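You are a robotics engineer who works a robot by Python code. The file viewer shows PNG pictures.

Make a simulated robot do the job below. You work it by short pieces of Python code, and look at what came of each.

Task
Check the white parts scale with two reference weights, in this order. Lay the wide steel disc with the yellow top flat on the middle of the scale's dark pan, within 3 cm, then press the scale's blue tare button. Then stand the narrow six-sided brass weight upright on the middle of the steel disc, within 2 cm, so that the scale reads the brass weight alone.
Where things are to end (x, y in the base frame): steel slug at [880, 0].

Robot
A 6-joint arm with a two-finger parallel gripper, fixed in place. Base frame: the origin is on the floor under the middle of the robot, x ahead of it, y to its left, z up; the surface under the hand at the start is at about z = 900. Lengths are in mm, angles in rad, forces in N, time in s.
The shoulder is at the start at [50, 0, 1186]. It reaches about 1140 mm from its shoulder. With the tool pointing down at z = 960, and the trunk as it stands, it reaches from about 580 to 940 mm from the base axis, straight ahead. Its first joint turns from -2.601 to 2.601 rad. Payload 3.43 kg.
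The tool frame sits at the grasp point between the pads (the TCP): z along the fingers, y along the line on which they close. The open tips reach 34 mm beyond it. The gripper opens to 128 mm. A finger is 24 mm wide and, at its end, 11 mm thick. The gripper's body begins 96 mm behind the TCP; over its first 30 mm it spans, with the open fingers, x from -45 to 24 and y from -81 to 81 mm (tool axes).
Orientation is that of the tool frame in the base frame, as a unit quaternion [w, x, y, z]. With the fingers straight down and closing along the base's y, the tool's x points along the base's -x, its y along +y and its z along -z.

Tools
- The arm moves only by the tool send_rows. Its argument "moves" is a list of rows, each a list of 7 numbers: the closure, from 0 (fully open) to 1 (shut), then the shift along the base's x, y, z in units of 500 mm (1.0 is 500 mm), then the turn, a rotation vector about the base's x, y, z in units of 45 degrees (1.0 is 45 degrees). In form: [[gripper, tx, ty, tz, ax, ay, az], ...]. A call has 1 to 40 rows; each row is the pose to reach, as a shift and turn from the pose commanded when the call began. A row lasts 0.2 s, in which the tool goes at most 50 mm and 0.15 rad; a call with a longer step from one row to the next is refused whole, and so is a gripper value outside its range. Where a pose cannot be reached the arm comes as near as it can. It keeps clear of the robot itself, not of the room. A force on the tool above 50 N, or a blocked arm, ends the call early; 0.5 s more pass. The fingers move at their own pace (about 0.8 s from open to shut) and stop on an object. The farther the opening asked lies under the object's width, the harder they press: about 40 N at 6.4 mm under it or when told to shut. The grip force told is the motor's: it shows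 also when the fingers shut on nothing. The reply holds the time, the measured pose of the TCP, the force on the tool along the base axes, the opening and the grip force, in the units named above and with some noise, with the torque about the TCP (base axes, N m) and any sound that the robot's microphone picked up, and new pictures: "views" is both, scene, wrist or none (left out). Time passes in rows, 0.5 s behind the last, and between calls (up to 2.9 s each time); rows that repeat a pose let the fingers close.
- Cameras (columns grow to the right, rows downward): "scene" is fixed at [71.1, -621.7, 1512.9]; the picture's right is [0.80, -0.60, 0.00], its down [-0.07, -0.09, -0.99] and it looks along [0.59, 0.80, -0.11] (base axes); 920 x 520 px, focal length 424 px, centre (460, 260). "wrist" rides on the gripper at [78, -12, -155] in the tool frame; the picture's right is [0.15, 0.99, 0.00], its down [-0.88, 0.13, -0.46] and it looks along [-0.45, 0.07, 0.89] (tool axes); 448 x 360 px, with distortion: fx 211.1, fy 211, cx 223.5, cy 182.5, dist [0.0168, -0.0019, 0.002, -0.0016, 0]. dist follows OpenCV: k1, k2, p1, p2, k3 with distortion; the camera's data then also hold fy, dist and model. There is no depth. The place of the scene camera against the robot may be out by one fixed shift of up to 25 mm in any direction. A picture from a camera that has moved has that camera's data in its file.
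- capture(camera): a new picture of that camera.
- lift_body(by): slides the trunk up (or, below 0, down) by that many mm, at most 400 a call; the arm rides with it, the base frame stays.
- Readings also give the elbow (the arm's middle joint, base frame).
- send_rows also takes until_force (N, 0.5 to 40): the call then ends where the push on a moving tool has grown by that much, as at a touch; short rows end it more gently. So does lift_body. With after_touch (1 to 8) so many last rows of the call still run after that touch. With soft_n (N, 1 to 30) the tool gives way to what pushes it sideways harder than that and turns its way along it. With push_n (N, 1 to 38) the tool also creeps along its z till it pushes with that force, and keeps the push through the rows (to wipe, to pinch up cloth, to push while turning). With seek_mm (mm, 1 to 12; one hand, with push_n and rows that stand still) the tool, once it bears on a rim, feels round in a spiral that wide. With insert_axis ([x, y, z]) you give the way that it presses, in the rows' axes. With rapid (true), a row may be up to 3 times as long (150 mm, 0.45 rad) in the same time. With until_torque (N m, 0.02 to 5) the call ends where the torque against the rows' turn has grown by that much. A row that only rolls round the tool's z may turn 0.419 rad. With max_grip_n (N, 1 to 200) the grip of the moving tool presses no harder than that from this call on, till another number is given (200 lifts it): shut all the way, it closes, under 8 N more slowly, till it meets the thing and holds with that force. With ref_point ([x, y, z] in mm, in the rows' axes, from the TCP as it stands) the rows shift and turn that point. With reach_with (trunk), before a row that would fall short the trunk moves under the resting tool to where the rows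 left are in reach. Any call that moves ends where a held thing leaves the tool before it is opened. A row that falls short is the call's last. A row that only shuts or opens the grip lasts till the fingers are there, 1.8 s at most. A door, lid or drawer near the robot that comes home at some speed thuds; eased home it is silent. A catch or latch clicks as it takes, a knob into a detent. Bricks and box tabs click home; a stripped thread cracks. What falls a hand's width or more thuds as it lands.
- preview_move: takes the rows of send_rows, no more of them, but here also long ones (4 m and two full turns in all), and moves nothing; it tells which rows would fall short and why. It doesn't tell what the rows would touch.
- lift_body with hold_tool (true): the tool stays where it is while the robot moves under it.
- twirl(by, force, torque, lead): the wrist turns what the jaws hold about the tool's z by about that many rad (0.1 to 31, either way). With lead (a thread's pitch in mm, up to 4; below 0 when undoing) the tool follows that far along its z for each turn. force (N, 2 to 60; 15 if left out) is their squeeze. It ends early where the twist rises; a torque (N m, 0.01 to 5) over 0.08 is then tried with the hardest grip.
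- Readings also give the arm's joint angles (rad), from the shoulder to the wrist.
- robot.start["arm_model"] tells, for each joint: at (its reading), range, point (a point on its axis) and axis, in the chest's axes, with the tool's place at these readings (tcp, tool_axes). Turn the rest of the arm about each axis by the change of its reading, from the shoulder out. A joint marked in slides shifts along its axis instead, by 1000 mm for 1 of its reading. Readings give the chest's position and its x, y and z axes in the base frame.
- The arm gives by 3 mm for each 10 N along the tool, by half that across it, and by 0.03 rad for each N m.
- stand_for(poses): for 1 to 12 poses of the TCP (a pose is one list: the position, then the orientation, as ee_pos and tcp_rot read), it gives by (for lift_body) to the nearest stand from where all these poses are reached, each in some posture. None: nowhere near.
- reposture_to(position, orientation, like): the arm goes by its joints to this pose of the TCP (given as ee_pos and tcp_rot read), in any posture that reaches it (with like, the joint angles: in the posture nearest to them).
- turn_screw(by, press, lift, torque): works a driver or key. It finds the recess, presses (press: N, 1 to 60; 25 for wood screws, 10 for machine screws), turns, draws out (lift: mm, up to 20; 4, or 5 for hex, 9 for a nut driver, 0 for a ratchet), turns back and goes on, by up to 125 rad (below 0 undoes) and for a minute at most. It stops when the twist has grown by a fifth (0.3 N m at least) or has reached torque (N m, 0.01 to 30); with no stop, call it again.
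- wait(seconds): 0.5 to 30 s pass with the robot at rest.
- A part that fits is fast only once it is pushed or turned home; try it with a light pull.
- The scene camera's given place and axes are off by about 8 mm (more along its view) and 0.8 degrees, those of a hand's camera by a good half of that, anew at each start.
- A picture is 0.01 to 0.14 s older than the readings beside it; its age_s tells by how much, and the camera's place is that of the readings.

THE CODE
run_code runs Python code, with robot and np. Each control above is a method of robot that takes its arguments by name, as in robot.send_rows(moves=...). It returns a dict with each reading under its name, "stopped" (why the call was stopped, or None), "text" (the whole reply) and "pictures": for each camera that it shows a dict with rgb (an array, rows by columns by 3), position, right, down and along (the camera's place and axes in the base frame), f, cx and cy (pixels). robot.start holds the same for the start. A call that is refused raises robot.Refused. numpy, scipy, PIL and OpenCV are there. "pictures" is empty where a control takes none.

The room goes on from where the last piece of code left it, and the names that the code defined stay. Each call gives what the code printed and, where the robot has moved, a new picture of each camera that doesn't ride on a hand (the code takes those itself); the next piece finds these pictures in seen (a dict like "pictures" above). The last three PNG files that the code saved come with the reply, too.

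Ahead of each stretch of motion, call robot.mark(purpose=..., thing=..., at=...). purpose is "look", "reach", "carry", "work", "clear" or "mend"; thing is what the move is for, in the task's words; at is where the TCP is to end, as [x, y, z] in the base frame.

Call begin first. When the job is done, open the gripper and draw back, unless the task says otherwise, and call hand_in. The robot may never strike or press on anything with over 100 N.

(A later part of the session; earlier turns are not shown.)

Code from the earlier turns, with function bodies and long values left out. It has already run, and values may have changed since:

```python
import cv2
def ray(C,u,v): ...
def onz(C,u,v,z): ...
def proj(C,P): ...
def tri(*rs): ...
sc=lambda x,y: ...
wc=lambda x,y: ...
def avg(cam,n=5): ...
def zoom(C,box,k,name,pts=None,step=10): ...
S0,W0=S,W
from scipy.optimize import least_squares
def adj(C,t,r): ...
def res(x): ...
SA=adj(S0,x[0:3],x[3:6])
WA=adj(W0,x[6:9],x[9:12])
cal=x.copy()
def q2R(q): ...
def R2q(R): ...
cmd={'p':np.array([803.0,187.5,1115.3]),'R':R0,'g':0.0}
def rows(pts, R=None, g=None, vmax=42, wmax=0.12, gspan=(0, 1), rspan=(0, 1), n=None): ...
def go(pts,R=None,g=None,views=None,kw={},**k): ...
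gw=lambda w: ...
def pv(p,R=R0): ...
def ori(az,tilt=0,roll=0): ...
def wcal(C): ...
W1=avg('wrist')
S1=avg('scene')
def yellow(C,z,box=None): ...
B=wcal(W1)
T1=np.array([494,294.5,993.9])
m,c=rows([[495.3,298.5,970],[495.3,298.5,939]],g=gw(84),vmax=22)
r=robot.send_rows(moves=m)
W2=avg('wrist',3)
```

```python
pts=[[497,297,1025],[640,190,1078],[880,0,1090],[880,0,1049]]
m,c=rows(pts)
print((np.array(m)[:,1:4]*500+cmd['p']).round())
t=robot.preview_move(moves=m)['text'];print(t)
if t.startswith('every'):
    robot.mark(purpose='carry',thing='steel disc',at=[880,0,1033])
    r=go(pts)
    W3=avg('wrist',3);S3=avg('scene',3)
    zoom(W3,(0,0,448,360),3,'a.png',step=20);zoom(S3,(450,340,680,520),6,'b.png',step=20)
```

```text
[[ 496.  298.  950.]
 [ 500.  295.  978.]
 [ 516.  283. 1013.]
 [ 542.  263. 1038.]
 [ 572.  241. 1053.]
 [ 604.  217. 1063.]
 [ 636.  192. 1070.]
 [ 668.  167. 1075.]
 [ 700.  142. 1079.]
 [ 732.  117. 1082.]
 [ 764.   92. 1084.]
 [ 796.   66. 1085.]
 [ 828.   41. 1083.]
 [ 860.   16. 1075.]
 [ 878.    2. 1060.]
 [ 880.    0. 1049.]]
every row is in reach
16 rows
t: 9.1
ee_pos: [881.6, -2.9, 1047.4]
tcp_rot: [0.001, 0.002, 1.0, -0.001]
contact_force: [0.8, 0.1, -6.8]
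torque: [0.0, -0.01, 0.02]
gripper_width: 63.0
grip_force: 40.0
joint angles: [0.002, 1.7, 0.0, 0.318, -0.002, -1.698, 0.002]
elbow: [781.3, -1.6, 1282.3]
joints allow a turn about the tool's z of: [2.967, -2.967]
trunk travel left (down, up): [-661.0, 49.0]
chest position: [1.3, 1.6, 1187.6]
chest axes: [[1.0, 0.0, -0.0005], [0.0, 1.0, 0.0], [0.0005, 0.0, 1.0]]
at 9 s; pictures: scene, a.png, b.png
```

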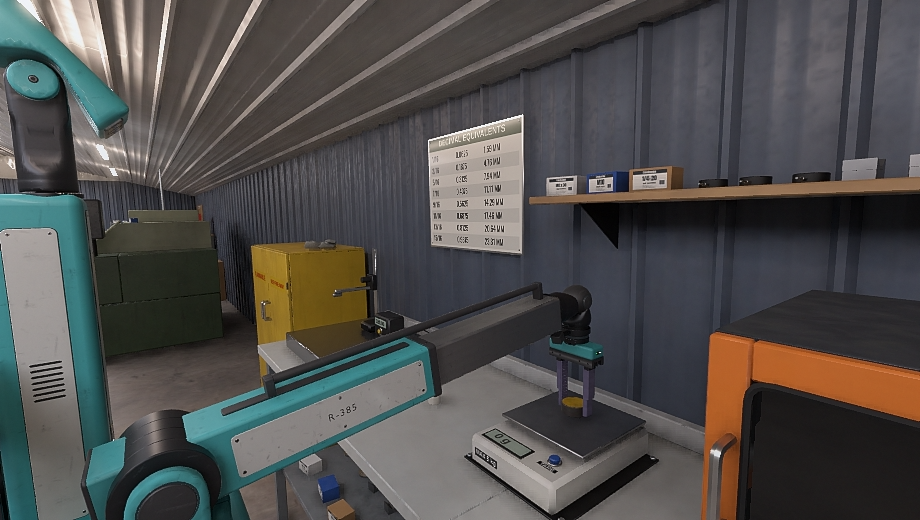

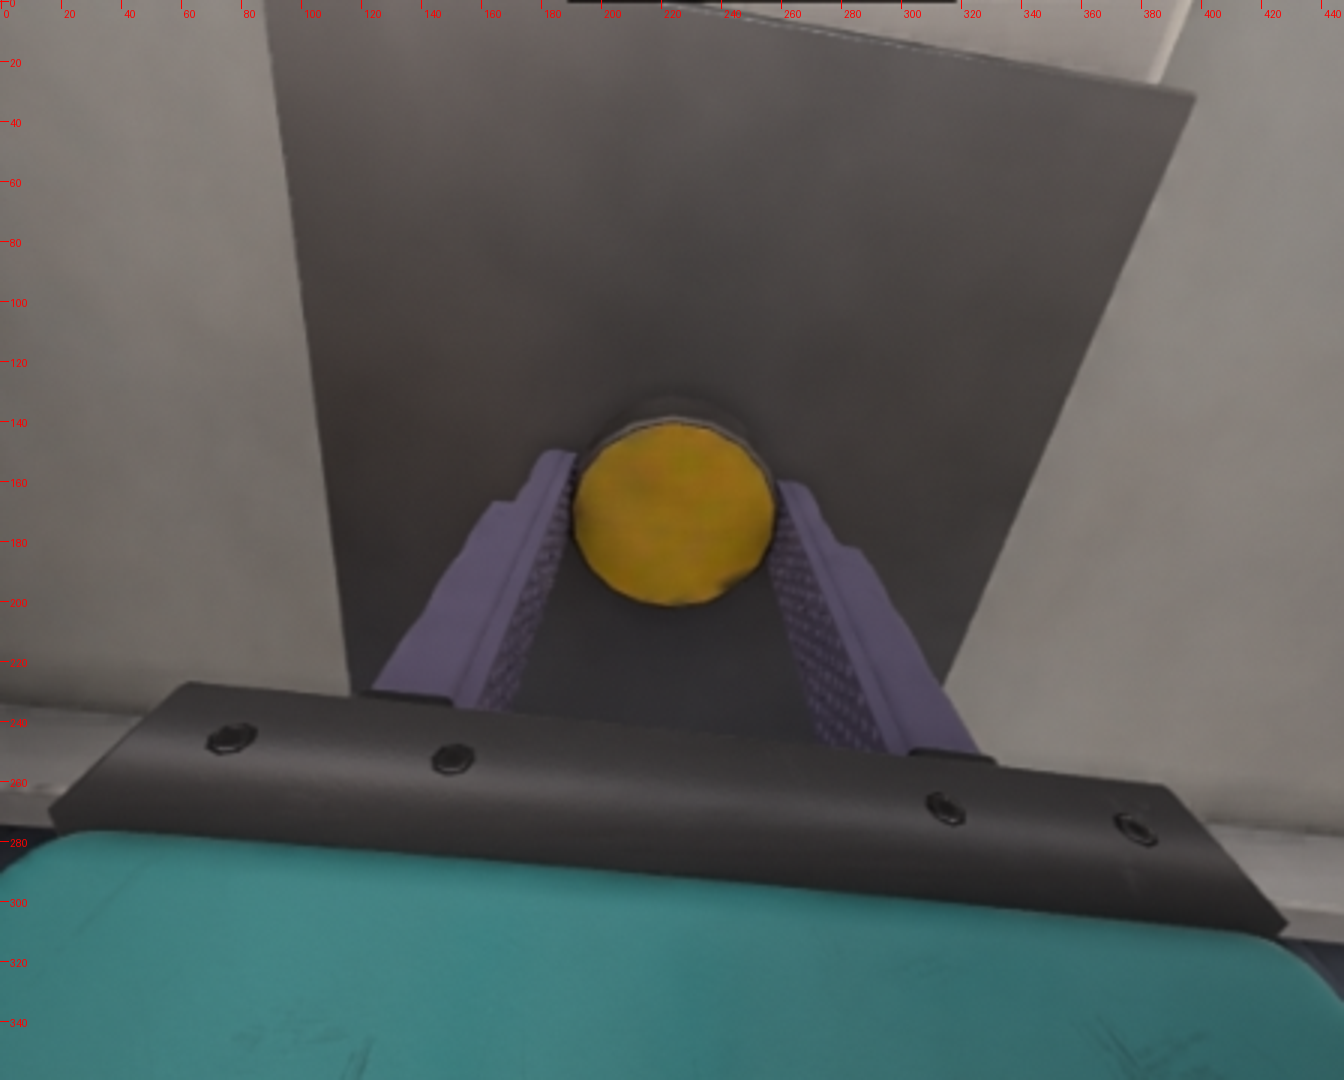

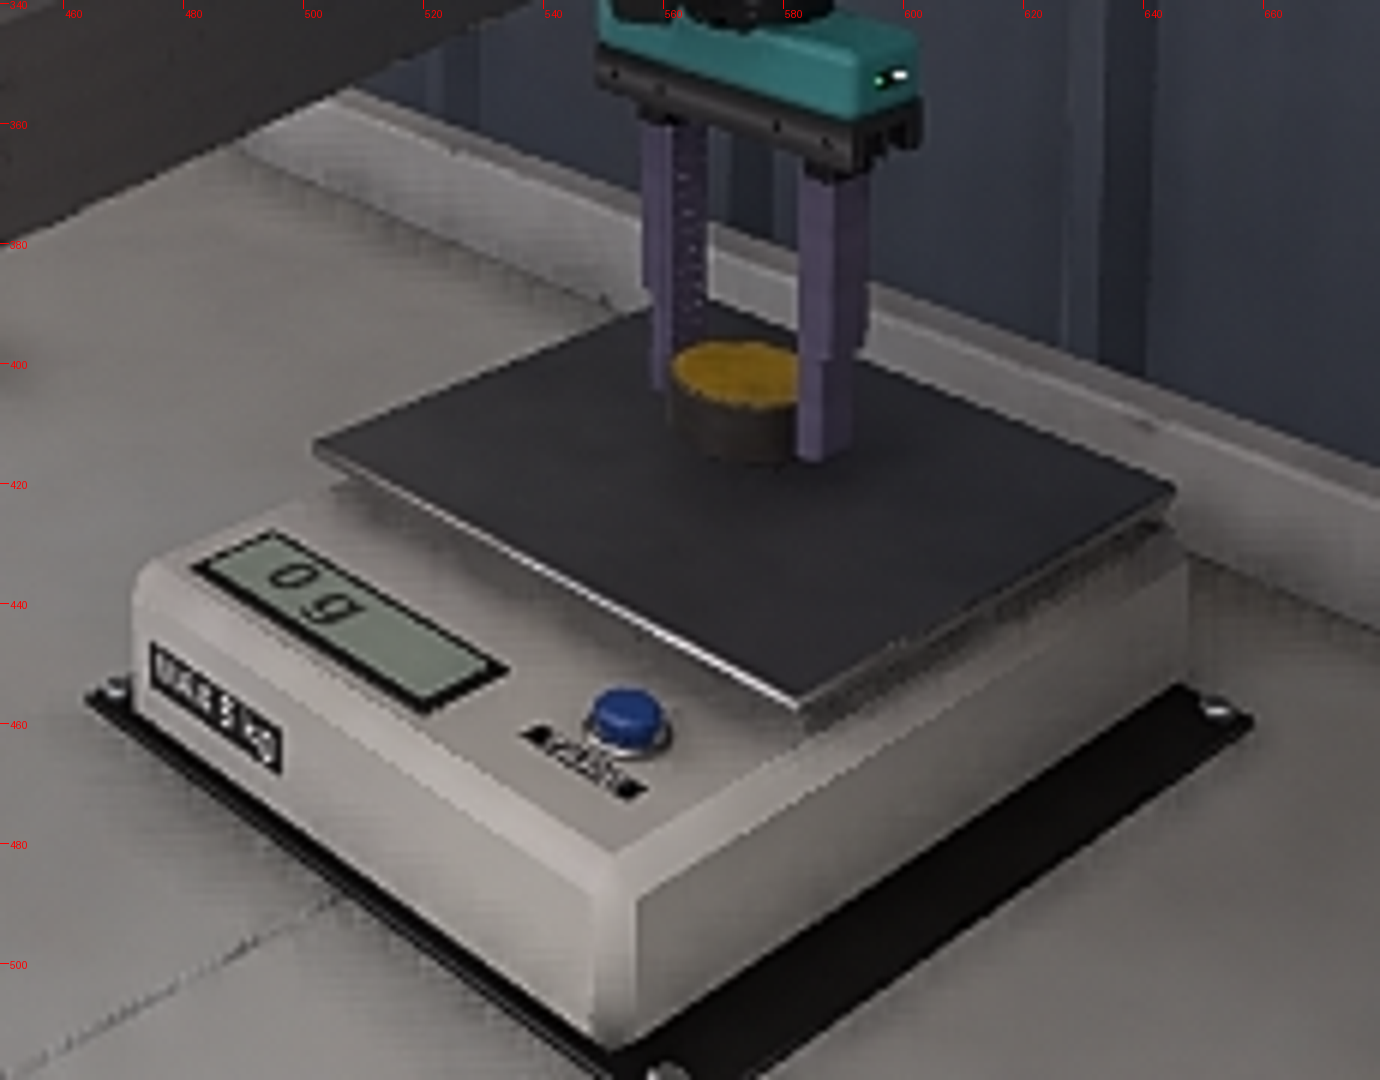

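```python
B=wcal(W3)
print(B['position'],[onz(B,*wc(*a),995).round(1) for a in [(1197,95),(945,680),(266,10),(351,690),(700,8)]],yellow(B,1033))
robot.mark(purpose='carry',thing='steel disc',at=[880,0,1033])
dz=[4,8,10,12,14,16,18,20,22,24]
m=[[1.0,-1/500*min(1,d/8),1.5/500*min(1,d/8),-d/500,0,0,0] for d in dz]
r=robot.send_rows(moves=m,until_force=4);print(r['text'])
S4=avg('scene',3);zoom(S4,(450,340,680,520),6,'b.png',step=20)
```

```text
[ 801.969  -13.953 1205.094] [array([752.4, 121.2, 995. ]), array([953.6, 121.7, 995. ]), array([ 769.6, -124.6,  995. ]), array([ 994.6, -122.9,  995. ]), array([752.8, -14.4, 995. ])] [880.258  -2.8    28.824]
t: 11.1
ee_pos: [881.9, 1.5, 1033.4]
tcp_rot: [0.002, 0.002, 1.0, -0.001]
contact_force: [-0.6, -0.3, -4.6]
torque: [0.03, -0.01, 0.02]
gripper_width: 63.0
grip_force: 39.9
joint angles: [-0.002, 1.684, 0.0, 0.314, -0.002, -1.682, 0.005]
elbow: [777.9, 3.3, 1267.4]
joints allow a turn about the tool's z of: [2.967, -2.967]
trunk travel left (down, up): [-661.0, 49.0]
chest position: [1.0, 1.6, 1187.6]
chest axes: [[1.0, 0.0, -0.0003], [0.0, 1.0, 0.0], [0.0003, 0.0, 1.0]]
stopped in row 7: the force on the tool changed by as much as was asked; the commanded pose now lies on the row's line, as far along as the tool got
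at 11 s; pictures: scene, b.png
```

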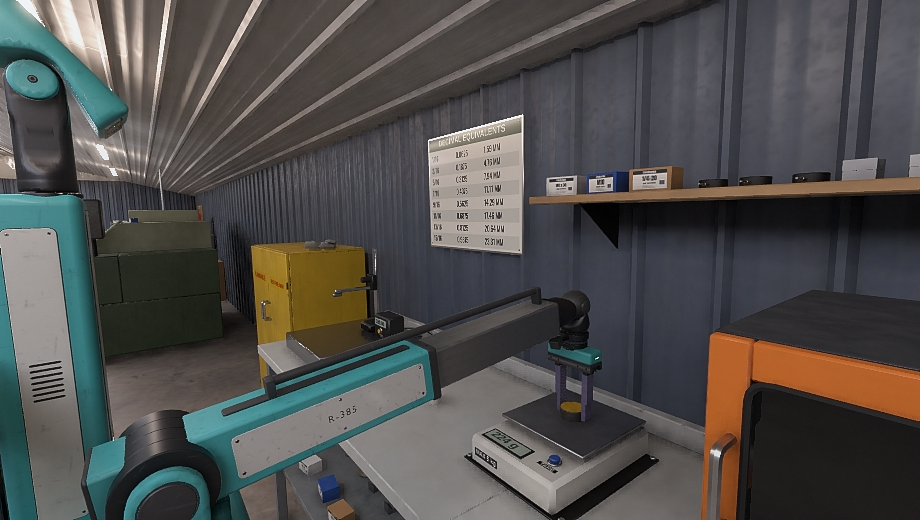

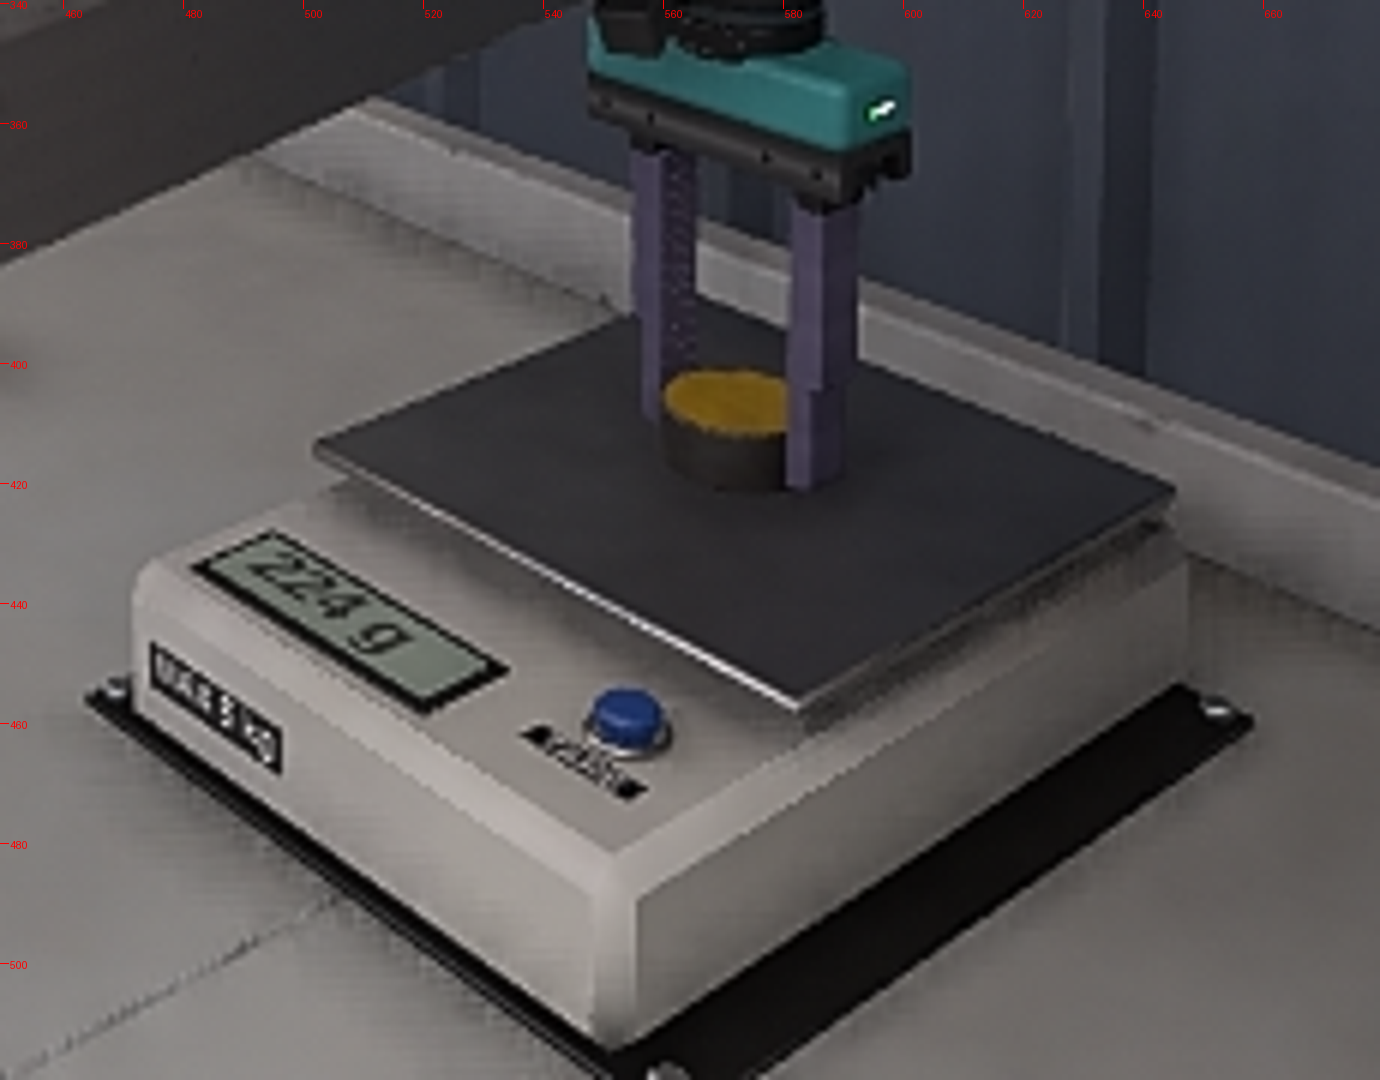

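```python
cmd['p']=np.array([879,1.5,1034.5])
robot.mark(purpose='clear',thing='steel disc',at=[880,0,1034])
r=robot.send_rows(moves=[[gw(88),0,0,0,0,0,0]]);cmd['g']=gw(88);print(r['text'])
if r['gripper_width']>80:
    pts=[[879,1.5,1090],[720,-77,1085],[720,-77,1040]]
    robot.mark(purpose='reach',thing='blue tare button',at=[720,-77,1020])
    r=go(pts,g=1.0,gspan=(.3,.8),vmax=34)
    W5=avg('wrist',3);S5=avg('scene',3)
    zoom(W5,(0,0,448,360),3,'a.png',step=20);zoom(S5,(450,340,680,520),6,'b.png',step=20)
```

```text
t: 12.6
ee_pos: [878.3, 1.1, 1032.8]
tcp_rot: [0.002, 0.002, 1.0, -0.001]
contact_force: [0.5, 0.3, 0.0]
mean force: [0.3, -0.08, -0.69]
torque: [-0.03, 0.03, 0.0]
gripper_width: 88.1
grip_force: 0.0
joint angles: [-0.002, 1.682, 0.0, 0.312, -0.002, -1.681, 0.005]
elbow: [778.0, -0.8, 1267.5]
joints allow a turn about the tool's z of: [2.967, -2.967]
trunk travel left (down, up): [-661.0, 49.0]
chest position: [-0.4, 0.5, 1186.1]
chest axes: [[1.0, 0.0, 0.0], [0.0, 1.0, 0.0], [0.0, 0.0, 1.0]]
9 rows
t: 14.7
ee_pos: [720.3, -78.4, 1038.3]
tcp_rot: [-0.002, 0.002, 1.0, -0.001]
contact_force: [0.6, -0.4, 0.7]
torque: [0.0, 0.03, -0.04]
gripper_width: 0.0
grip_force: 30.7
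joint angles: [0.115, 1.717, 0.0, 0.162, 0.0, -1.719, -0.112]
elbow: [622.3, -65.4, 1271.5]
joints allow a turn about the tool's z of: [2.967, -2.793]
trunk travel left (down, up): [-661.0, 49.0]
chest position: [-0.3, 0.5, 1186.1]
chest axes: [[1.0, 0.0, -0.0001], [0.0, 1.0, 0.0], [0.0001, 0.0, 1.0]]
at 15 s; pictures: scene, a.png, b.png
```

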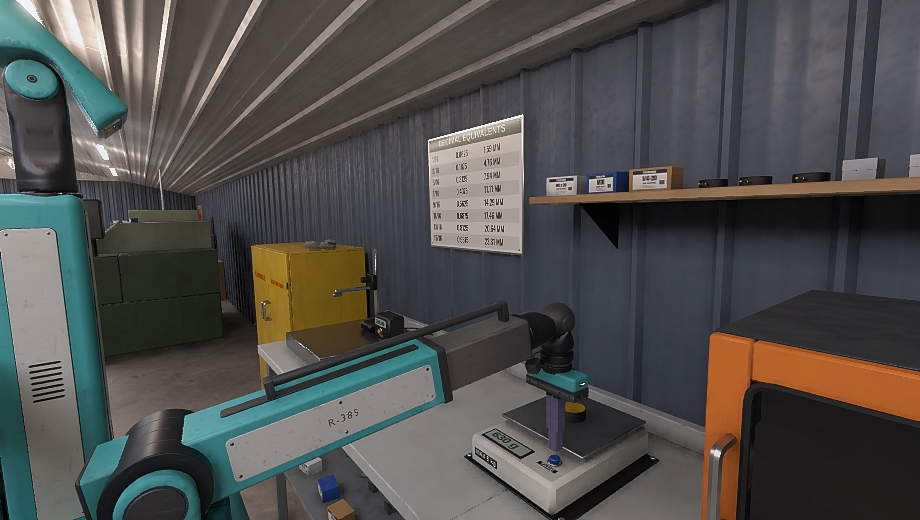

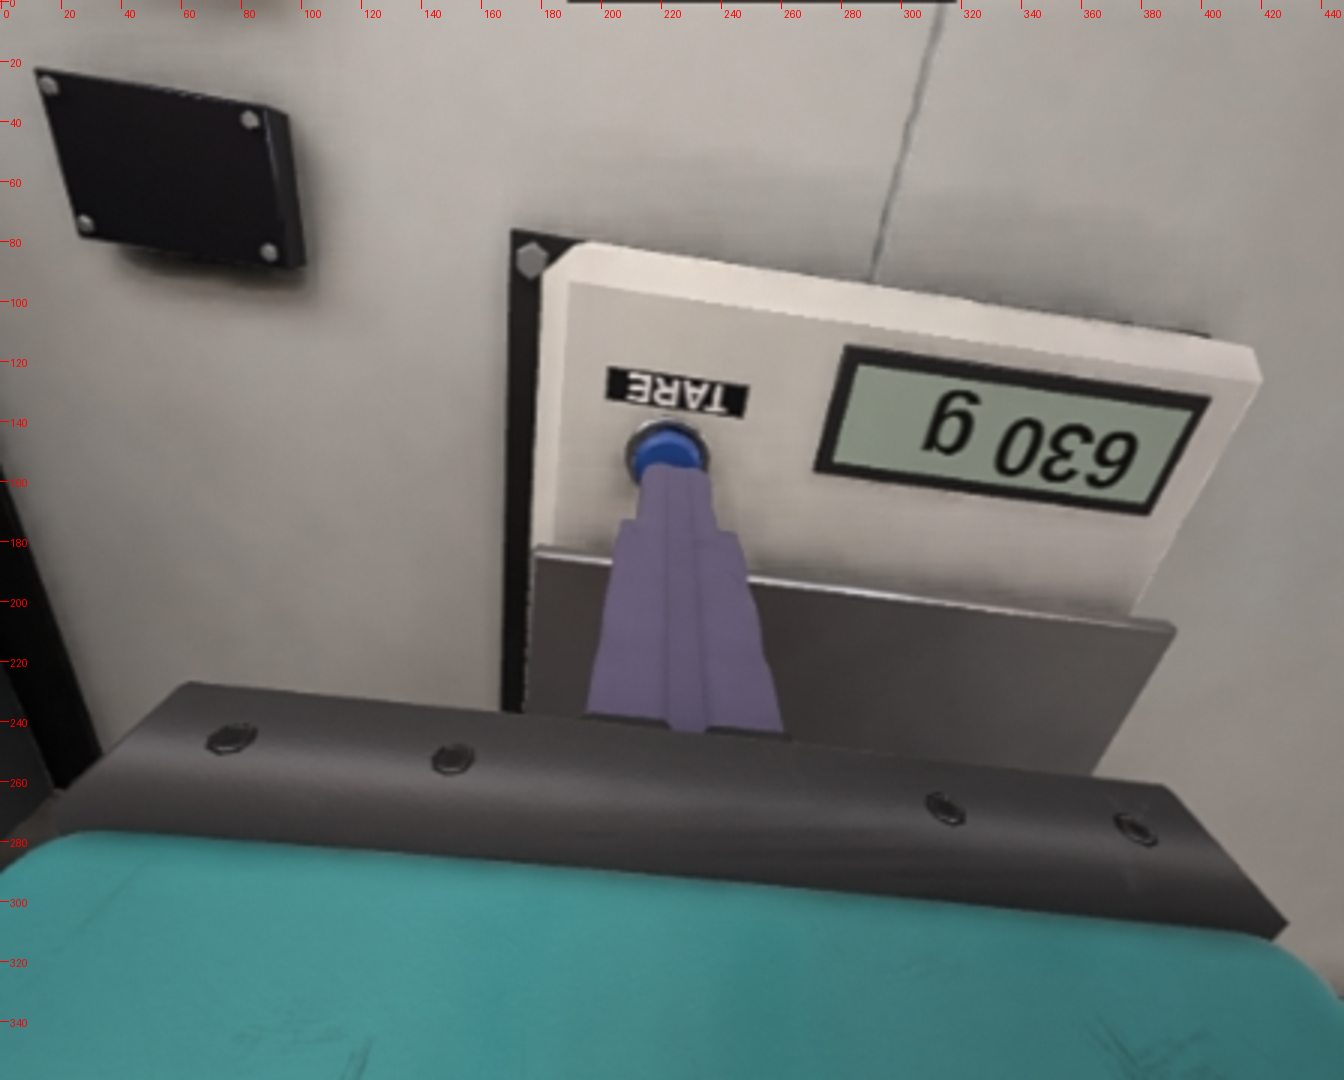

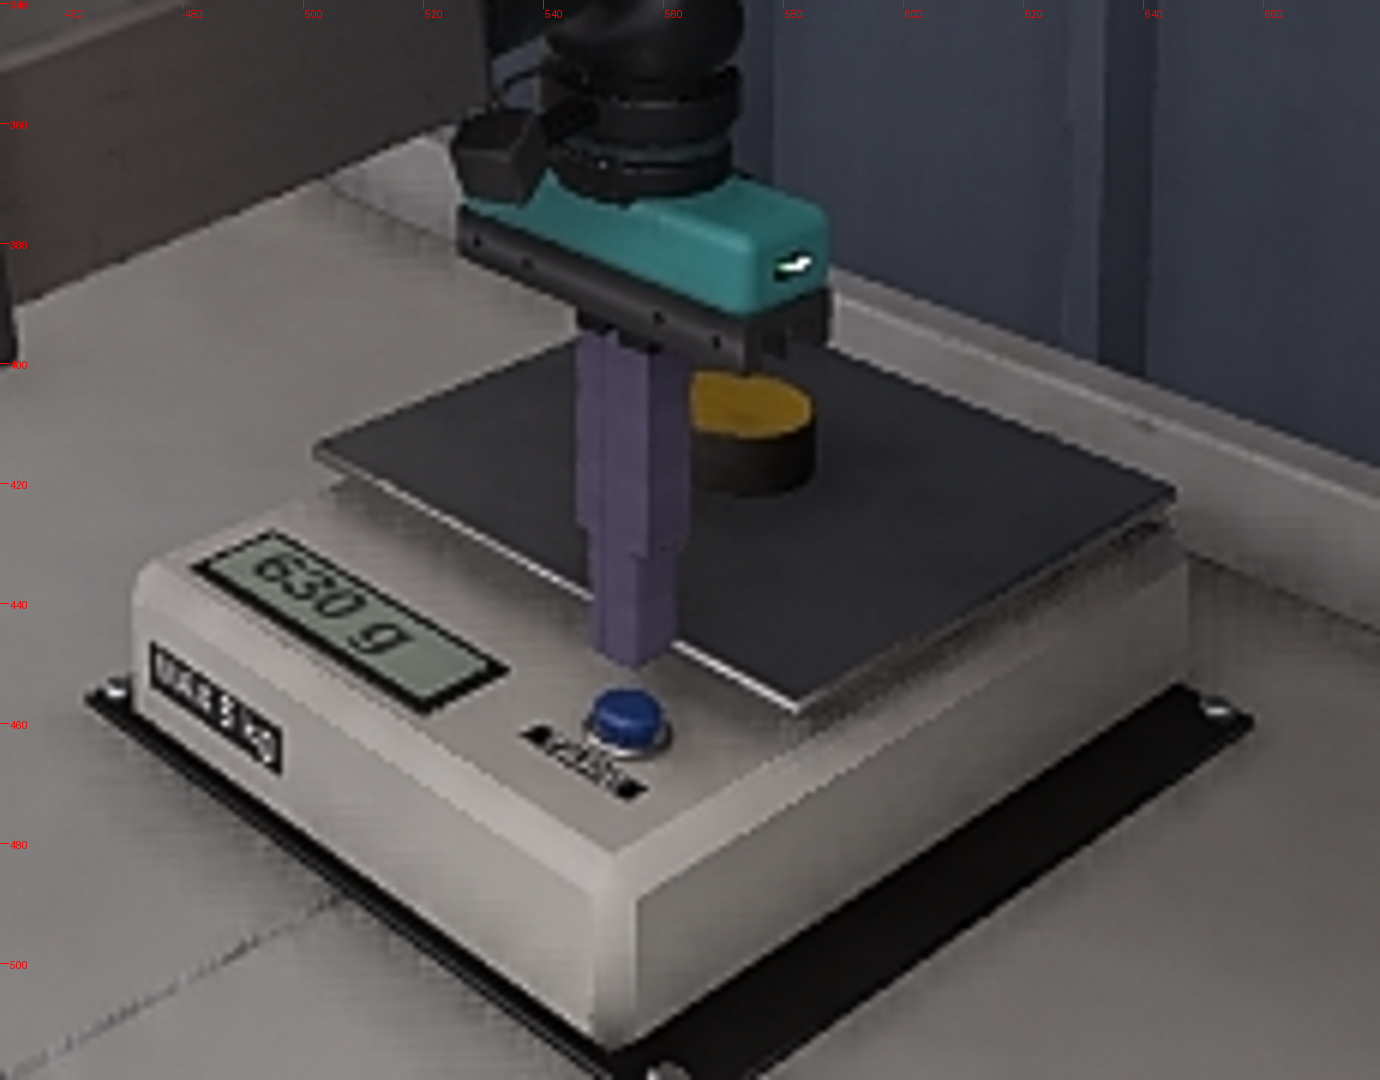

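```python
B=wcal(W5)
bt,e=tri(ray(B,222,155),ray(SA,554.2,457.5));print(bt,e,onz(B,222,152,977))
d=np.clip(bt[:2]-np.array([720.3,-78]),-4,4)
robot.mark(purpose='work',thing='blue tare button',at=[float(bt[0]),float(bt[1]),1015])
dz=[5,10,15,18,20,22,24,26,28,30,32,34]
m=[[1.0,d[0]/500*min(1,z/10),d[1]/500*min(1,z/10),-z/500,0,0,0] for z in dz]
m+=[[1.0,d[0]/500,d[1]/500,6/500,0,0,0]]
r=robot.send_rows(moves=[list(map(float,a)) for a in m],until_force=8,after_touch=1);print(r['text'])
W6=avg('wrist',3);S6=avg('scene',3)
zoom(W6,(0,0,448,360),3,'a.png',step=20);zoom(S6,(450,340,680,520),6,'b.png',step=20)
```

```text
[714.7 -80.7 988.1] [0.6, 0.6] [714.744 -80.31  977.   ]
t: 17.6
ee_pos: [718.7, -80.4, 1059.3]
tcp_rot: [-0.002, 0.002, 1.0, -0.001]
contact_force: [0.2, -0.2, 0.5]
torque: [0.02, 0.02, 0.01]
gripper_width: 0.0
grip_force: 31.4
joint angles: [0.119, 1.747, 0.0, 0.164, 0.0, -1.749, -0.115]
elbow: [620.5, -69.2, 1284.7]
joints allow a turn about the tool's z of: [3.142, -2.793]
a touch in row 9; it went on from row 13
trunk travel left (down, up): [-661.0, 49.0]
chest position: [-0.2, 0.5, 1186.0]
chest axes: [[1.0, 0.0, -0.0002], [0.0, 1.0, 0.0], [0.0002, 0.0, 1.0]]
heard: click
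at 18 s; pictures: scene, a.png, b.png
```

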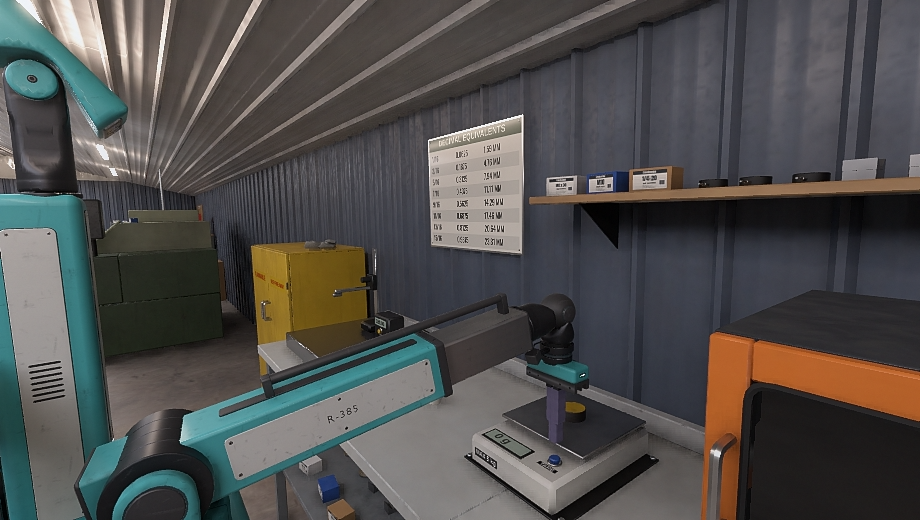

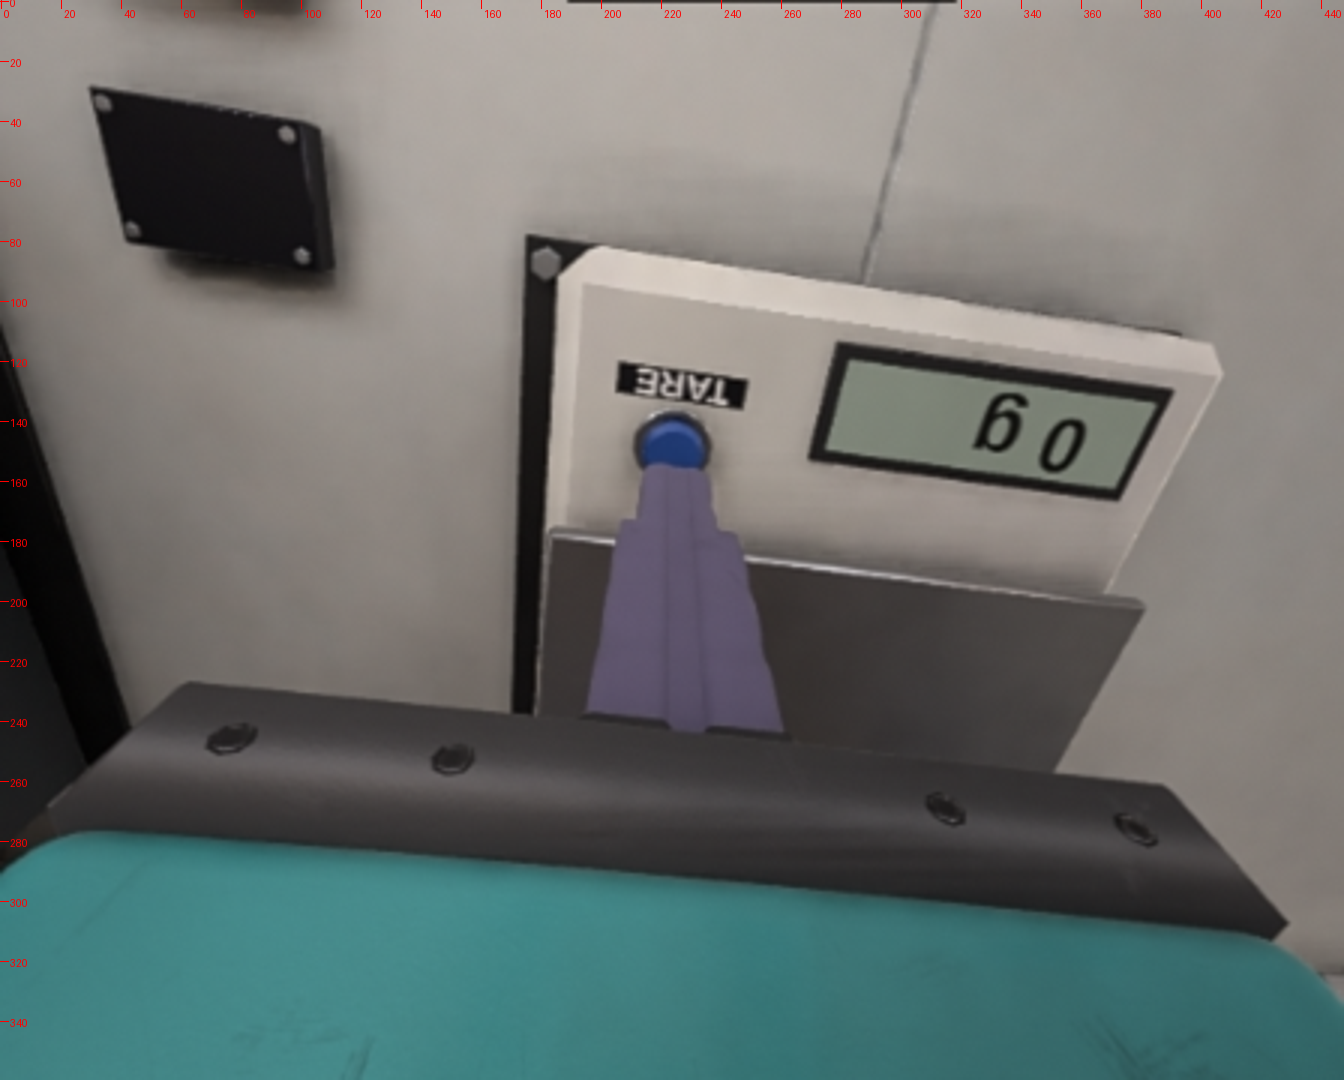

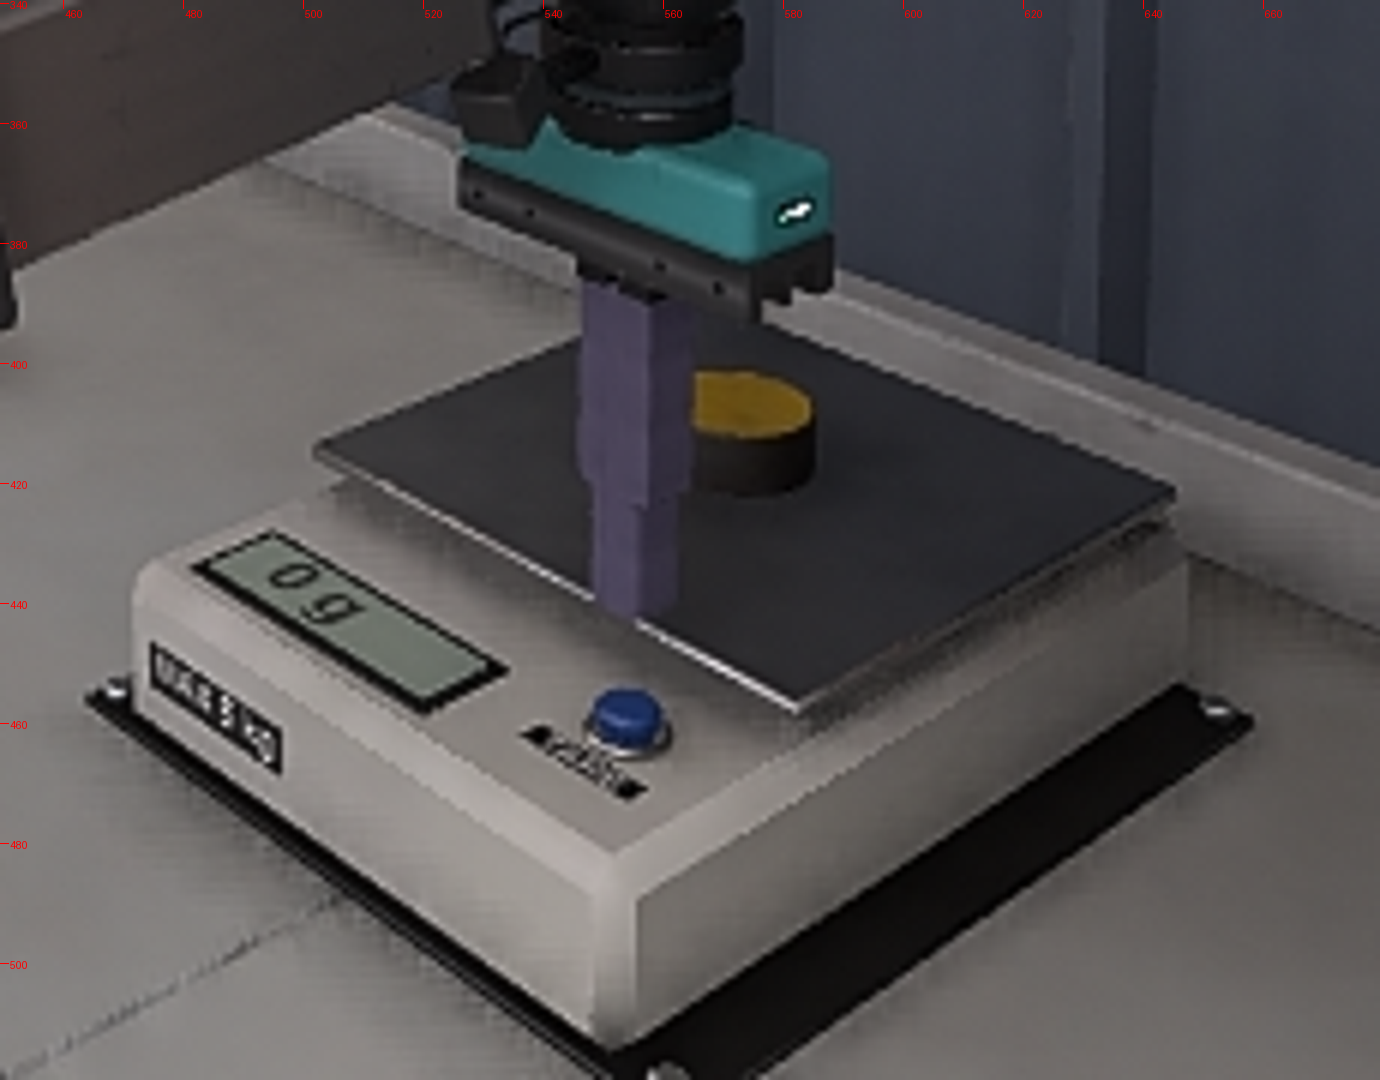

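```python
cmd['p']=np.array([716.5,-79.7,1060.0])
def hexpts(c,a,rad,z): return [[c[0]+rad*np.cos(np.radians(a+60*i)),c[1]+rad*np.sin(np.radians(a+60*i)),z] for i in range(6)]
zoom(W0,(418,120,448,160),24,'a.png',proj(WA,hexpts([771,576],23,17,900)))
zoom(S0,(402,366,432,396),30,'b.png',proj(SA,hexpts([772,576],23,17,900)+hexpts([772,576],23,17,945)))
Rb=ori(23,12);zt=Rb.apply([0,0,1]);G=np.array([772,576,922.5])-20*zt;H=G-65*zt;print(G,H)
m,c=rows([[720,330,1070],H],R=Rb,g=gw(70),gspan=(.3,.8));print(len(m),robot.preview_move(moves=m)['text'])
print(pv(G,Rb),pv(G+[6,6,0],Rb),pv(G+[0,0,60],Rb),pv([876,0,1062],ori(0,12)),pv([876,0,1100],ori(0,12)),pv([860,0,1140],ori(0,12)),sep='\n')
```

```text
[768.172 574.375 942.063] [ 755.732  569.095 1005.643]
18 every row is in reach
every row is in reach
every row is in reach
every row is in reach
every row is in reach
every row is in reach
every row is in reach
at 18 s; pictures: scene, a.png, b.png
```

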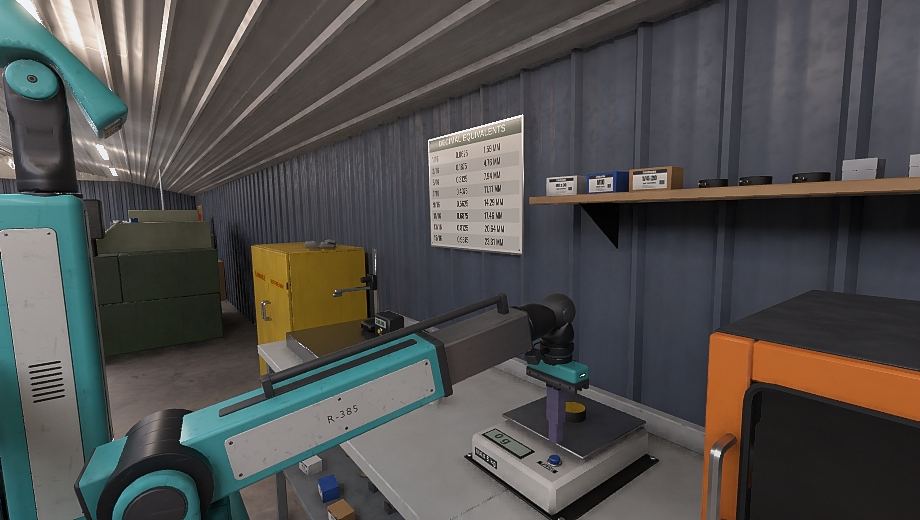

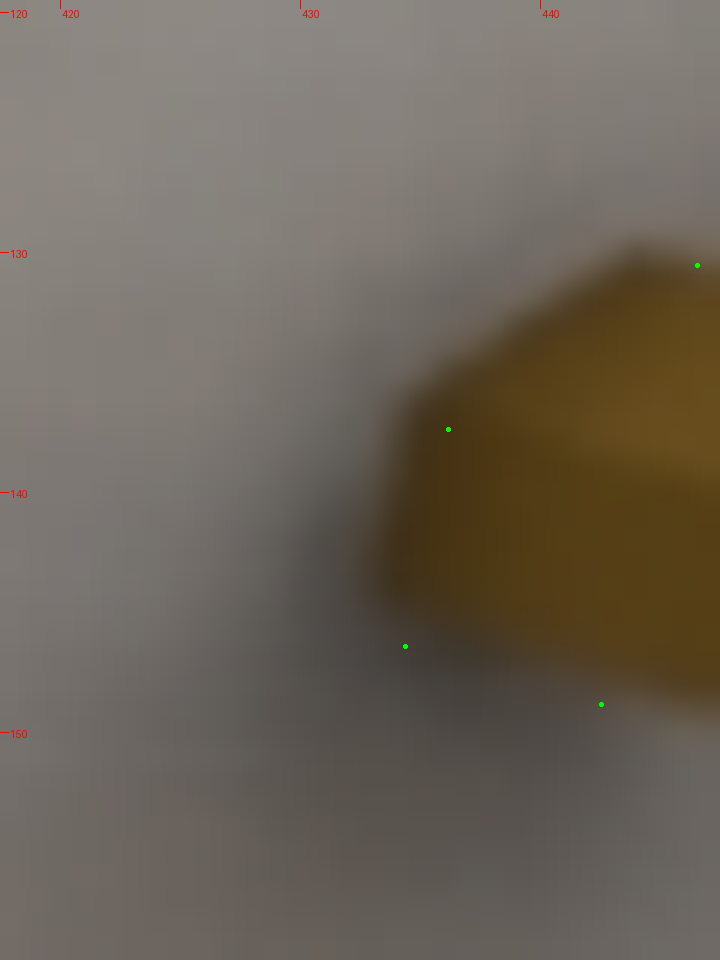

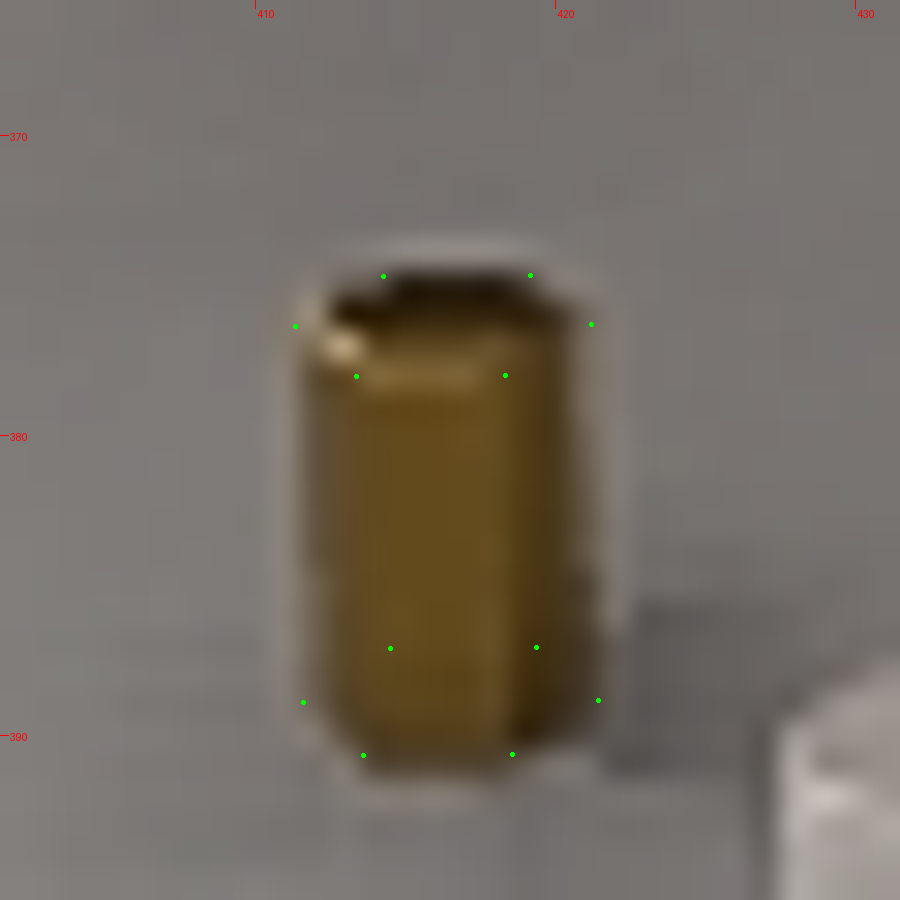

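```python
G=np.array([770,573,922.5])-20*zt;H=G-62*zt
robot.mark(purpose='reach',thing='brass weight',at=list(map(float,G)))
r=go([[720,330,1070],H],R=Rb,g=gw(70),gspan=(.3,.8))
W7=avg('wrist',5);S7=avg('scene',3);B=wcal(W7)
zoom(W7,(0,0,448,360),3,'a.png',step=20);zoom(S7,(360,290,480,420),8,'b.png',step=20)
zoom(W7,(175,110,275,200),12,'c.png',proj(B,hexpts([770,573],23,17,945)+hexpts([770,573],23,17,900)))
```

```text
18 rows
t: 21.6
ee_pos: [754.4, 566.9, 1001.9]
tcp_rot: [0.102, -0.198, 0.975, 0.019]
contact_force: [-0.5, -0.1, 0.1]
torque: [-0.01, -0.03, 0.01]
gripper_width: 69.7
grip_force: 0.1
joint angles: [-0.695, 1.637, 0.0, 0.339, -0.063, -1.44, 0.295]
elbow: [632.0, 482.7, 1237.6]
joints allow a turn about the tool's z of: [2.618, -3.316]
trunk travel left (down, up): [-661.0, 49.0]
chest position: [-0.5, 0.6, 1186.1]
chest axes: [[1.0, 0.0, 0.0001], [0.0, 1.0, -0.0001], [-0.0001, 0.0001, 1.0]]
at 22 s; pictures: scene, a.png, b.png, c.png
```

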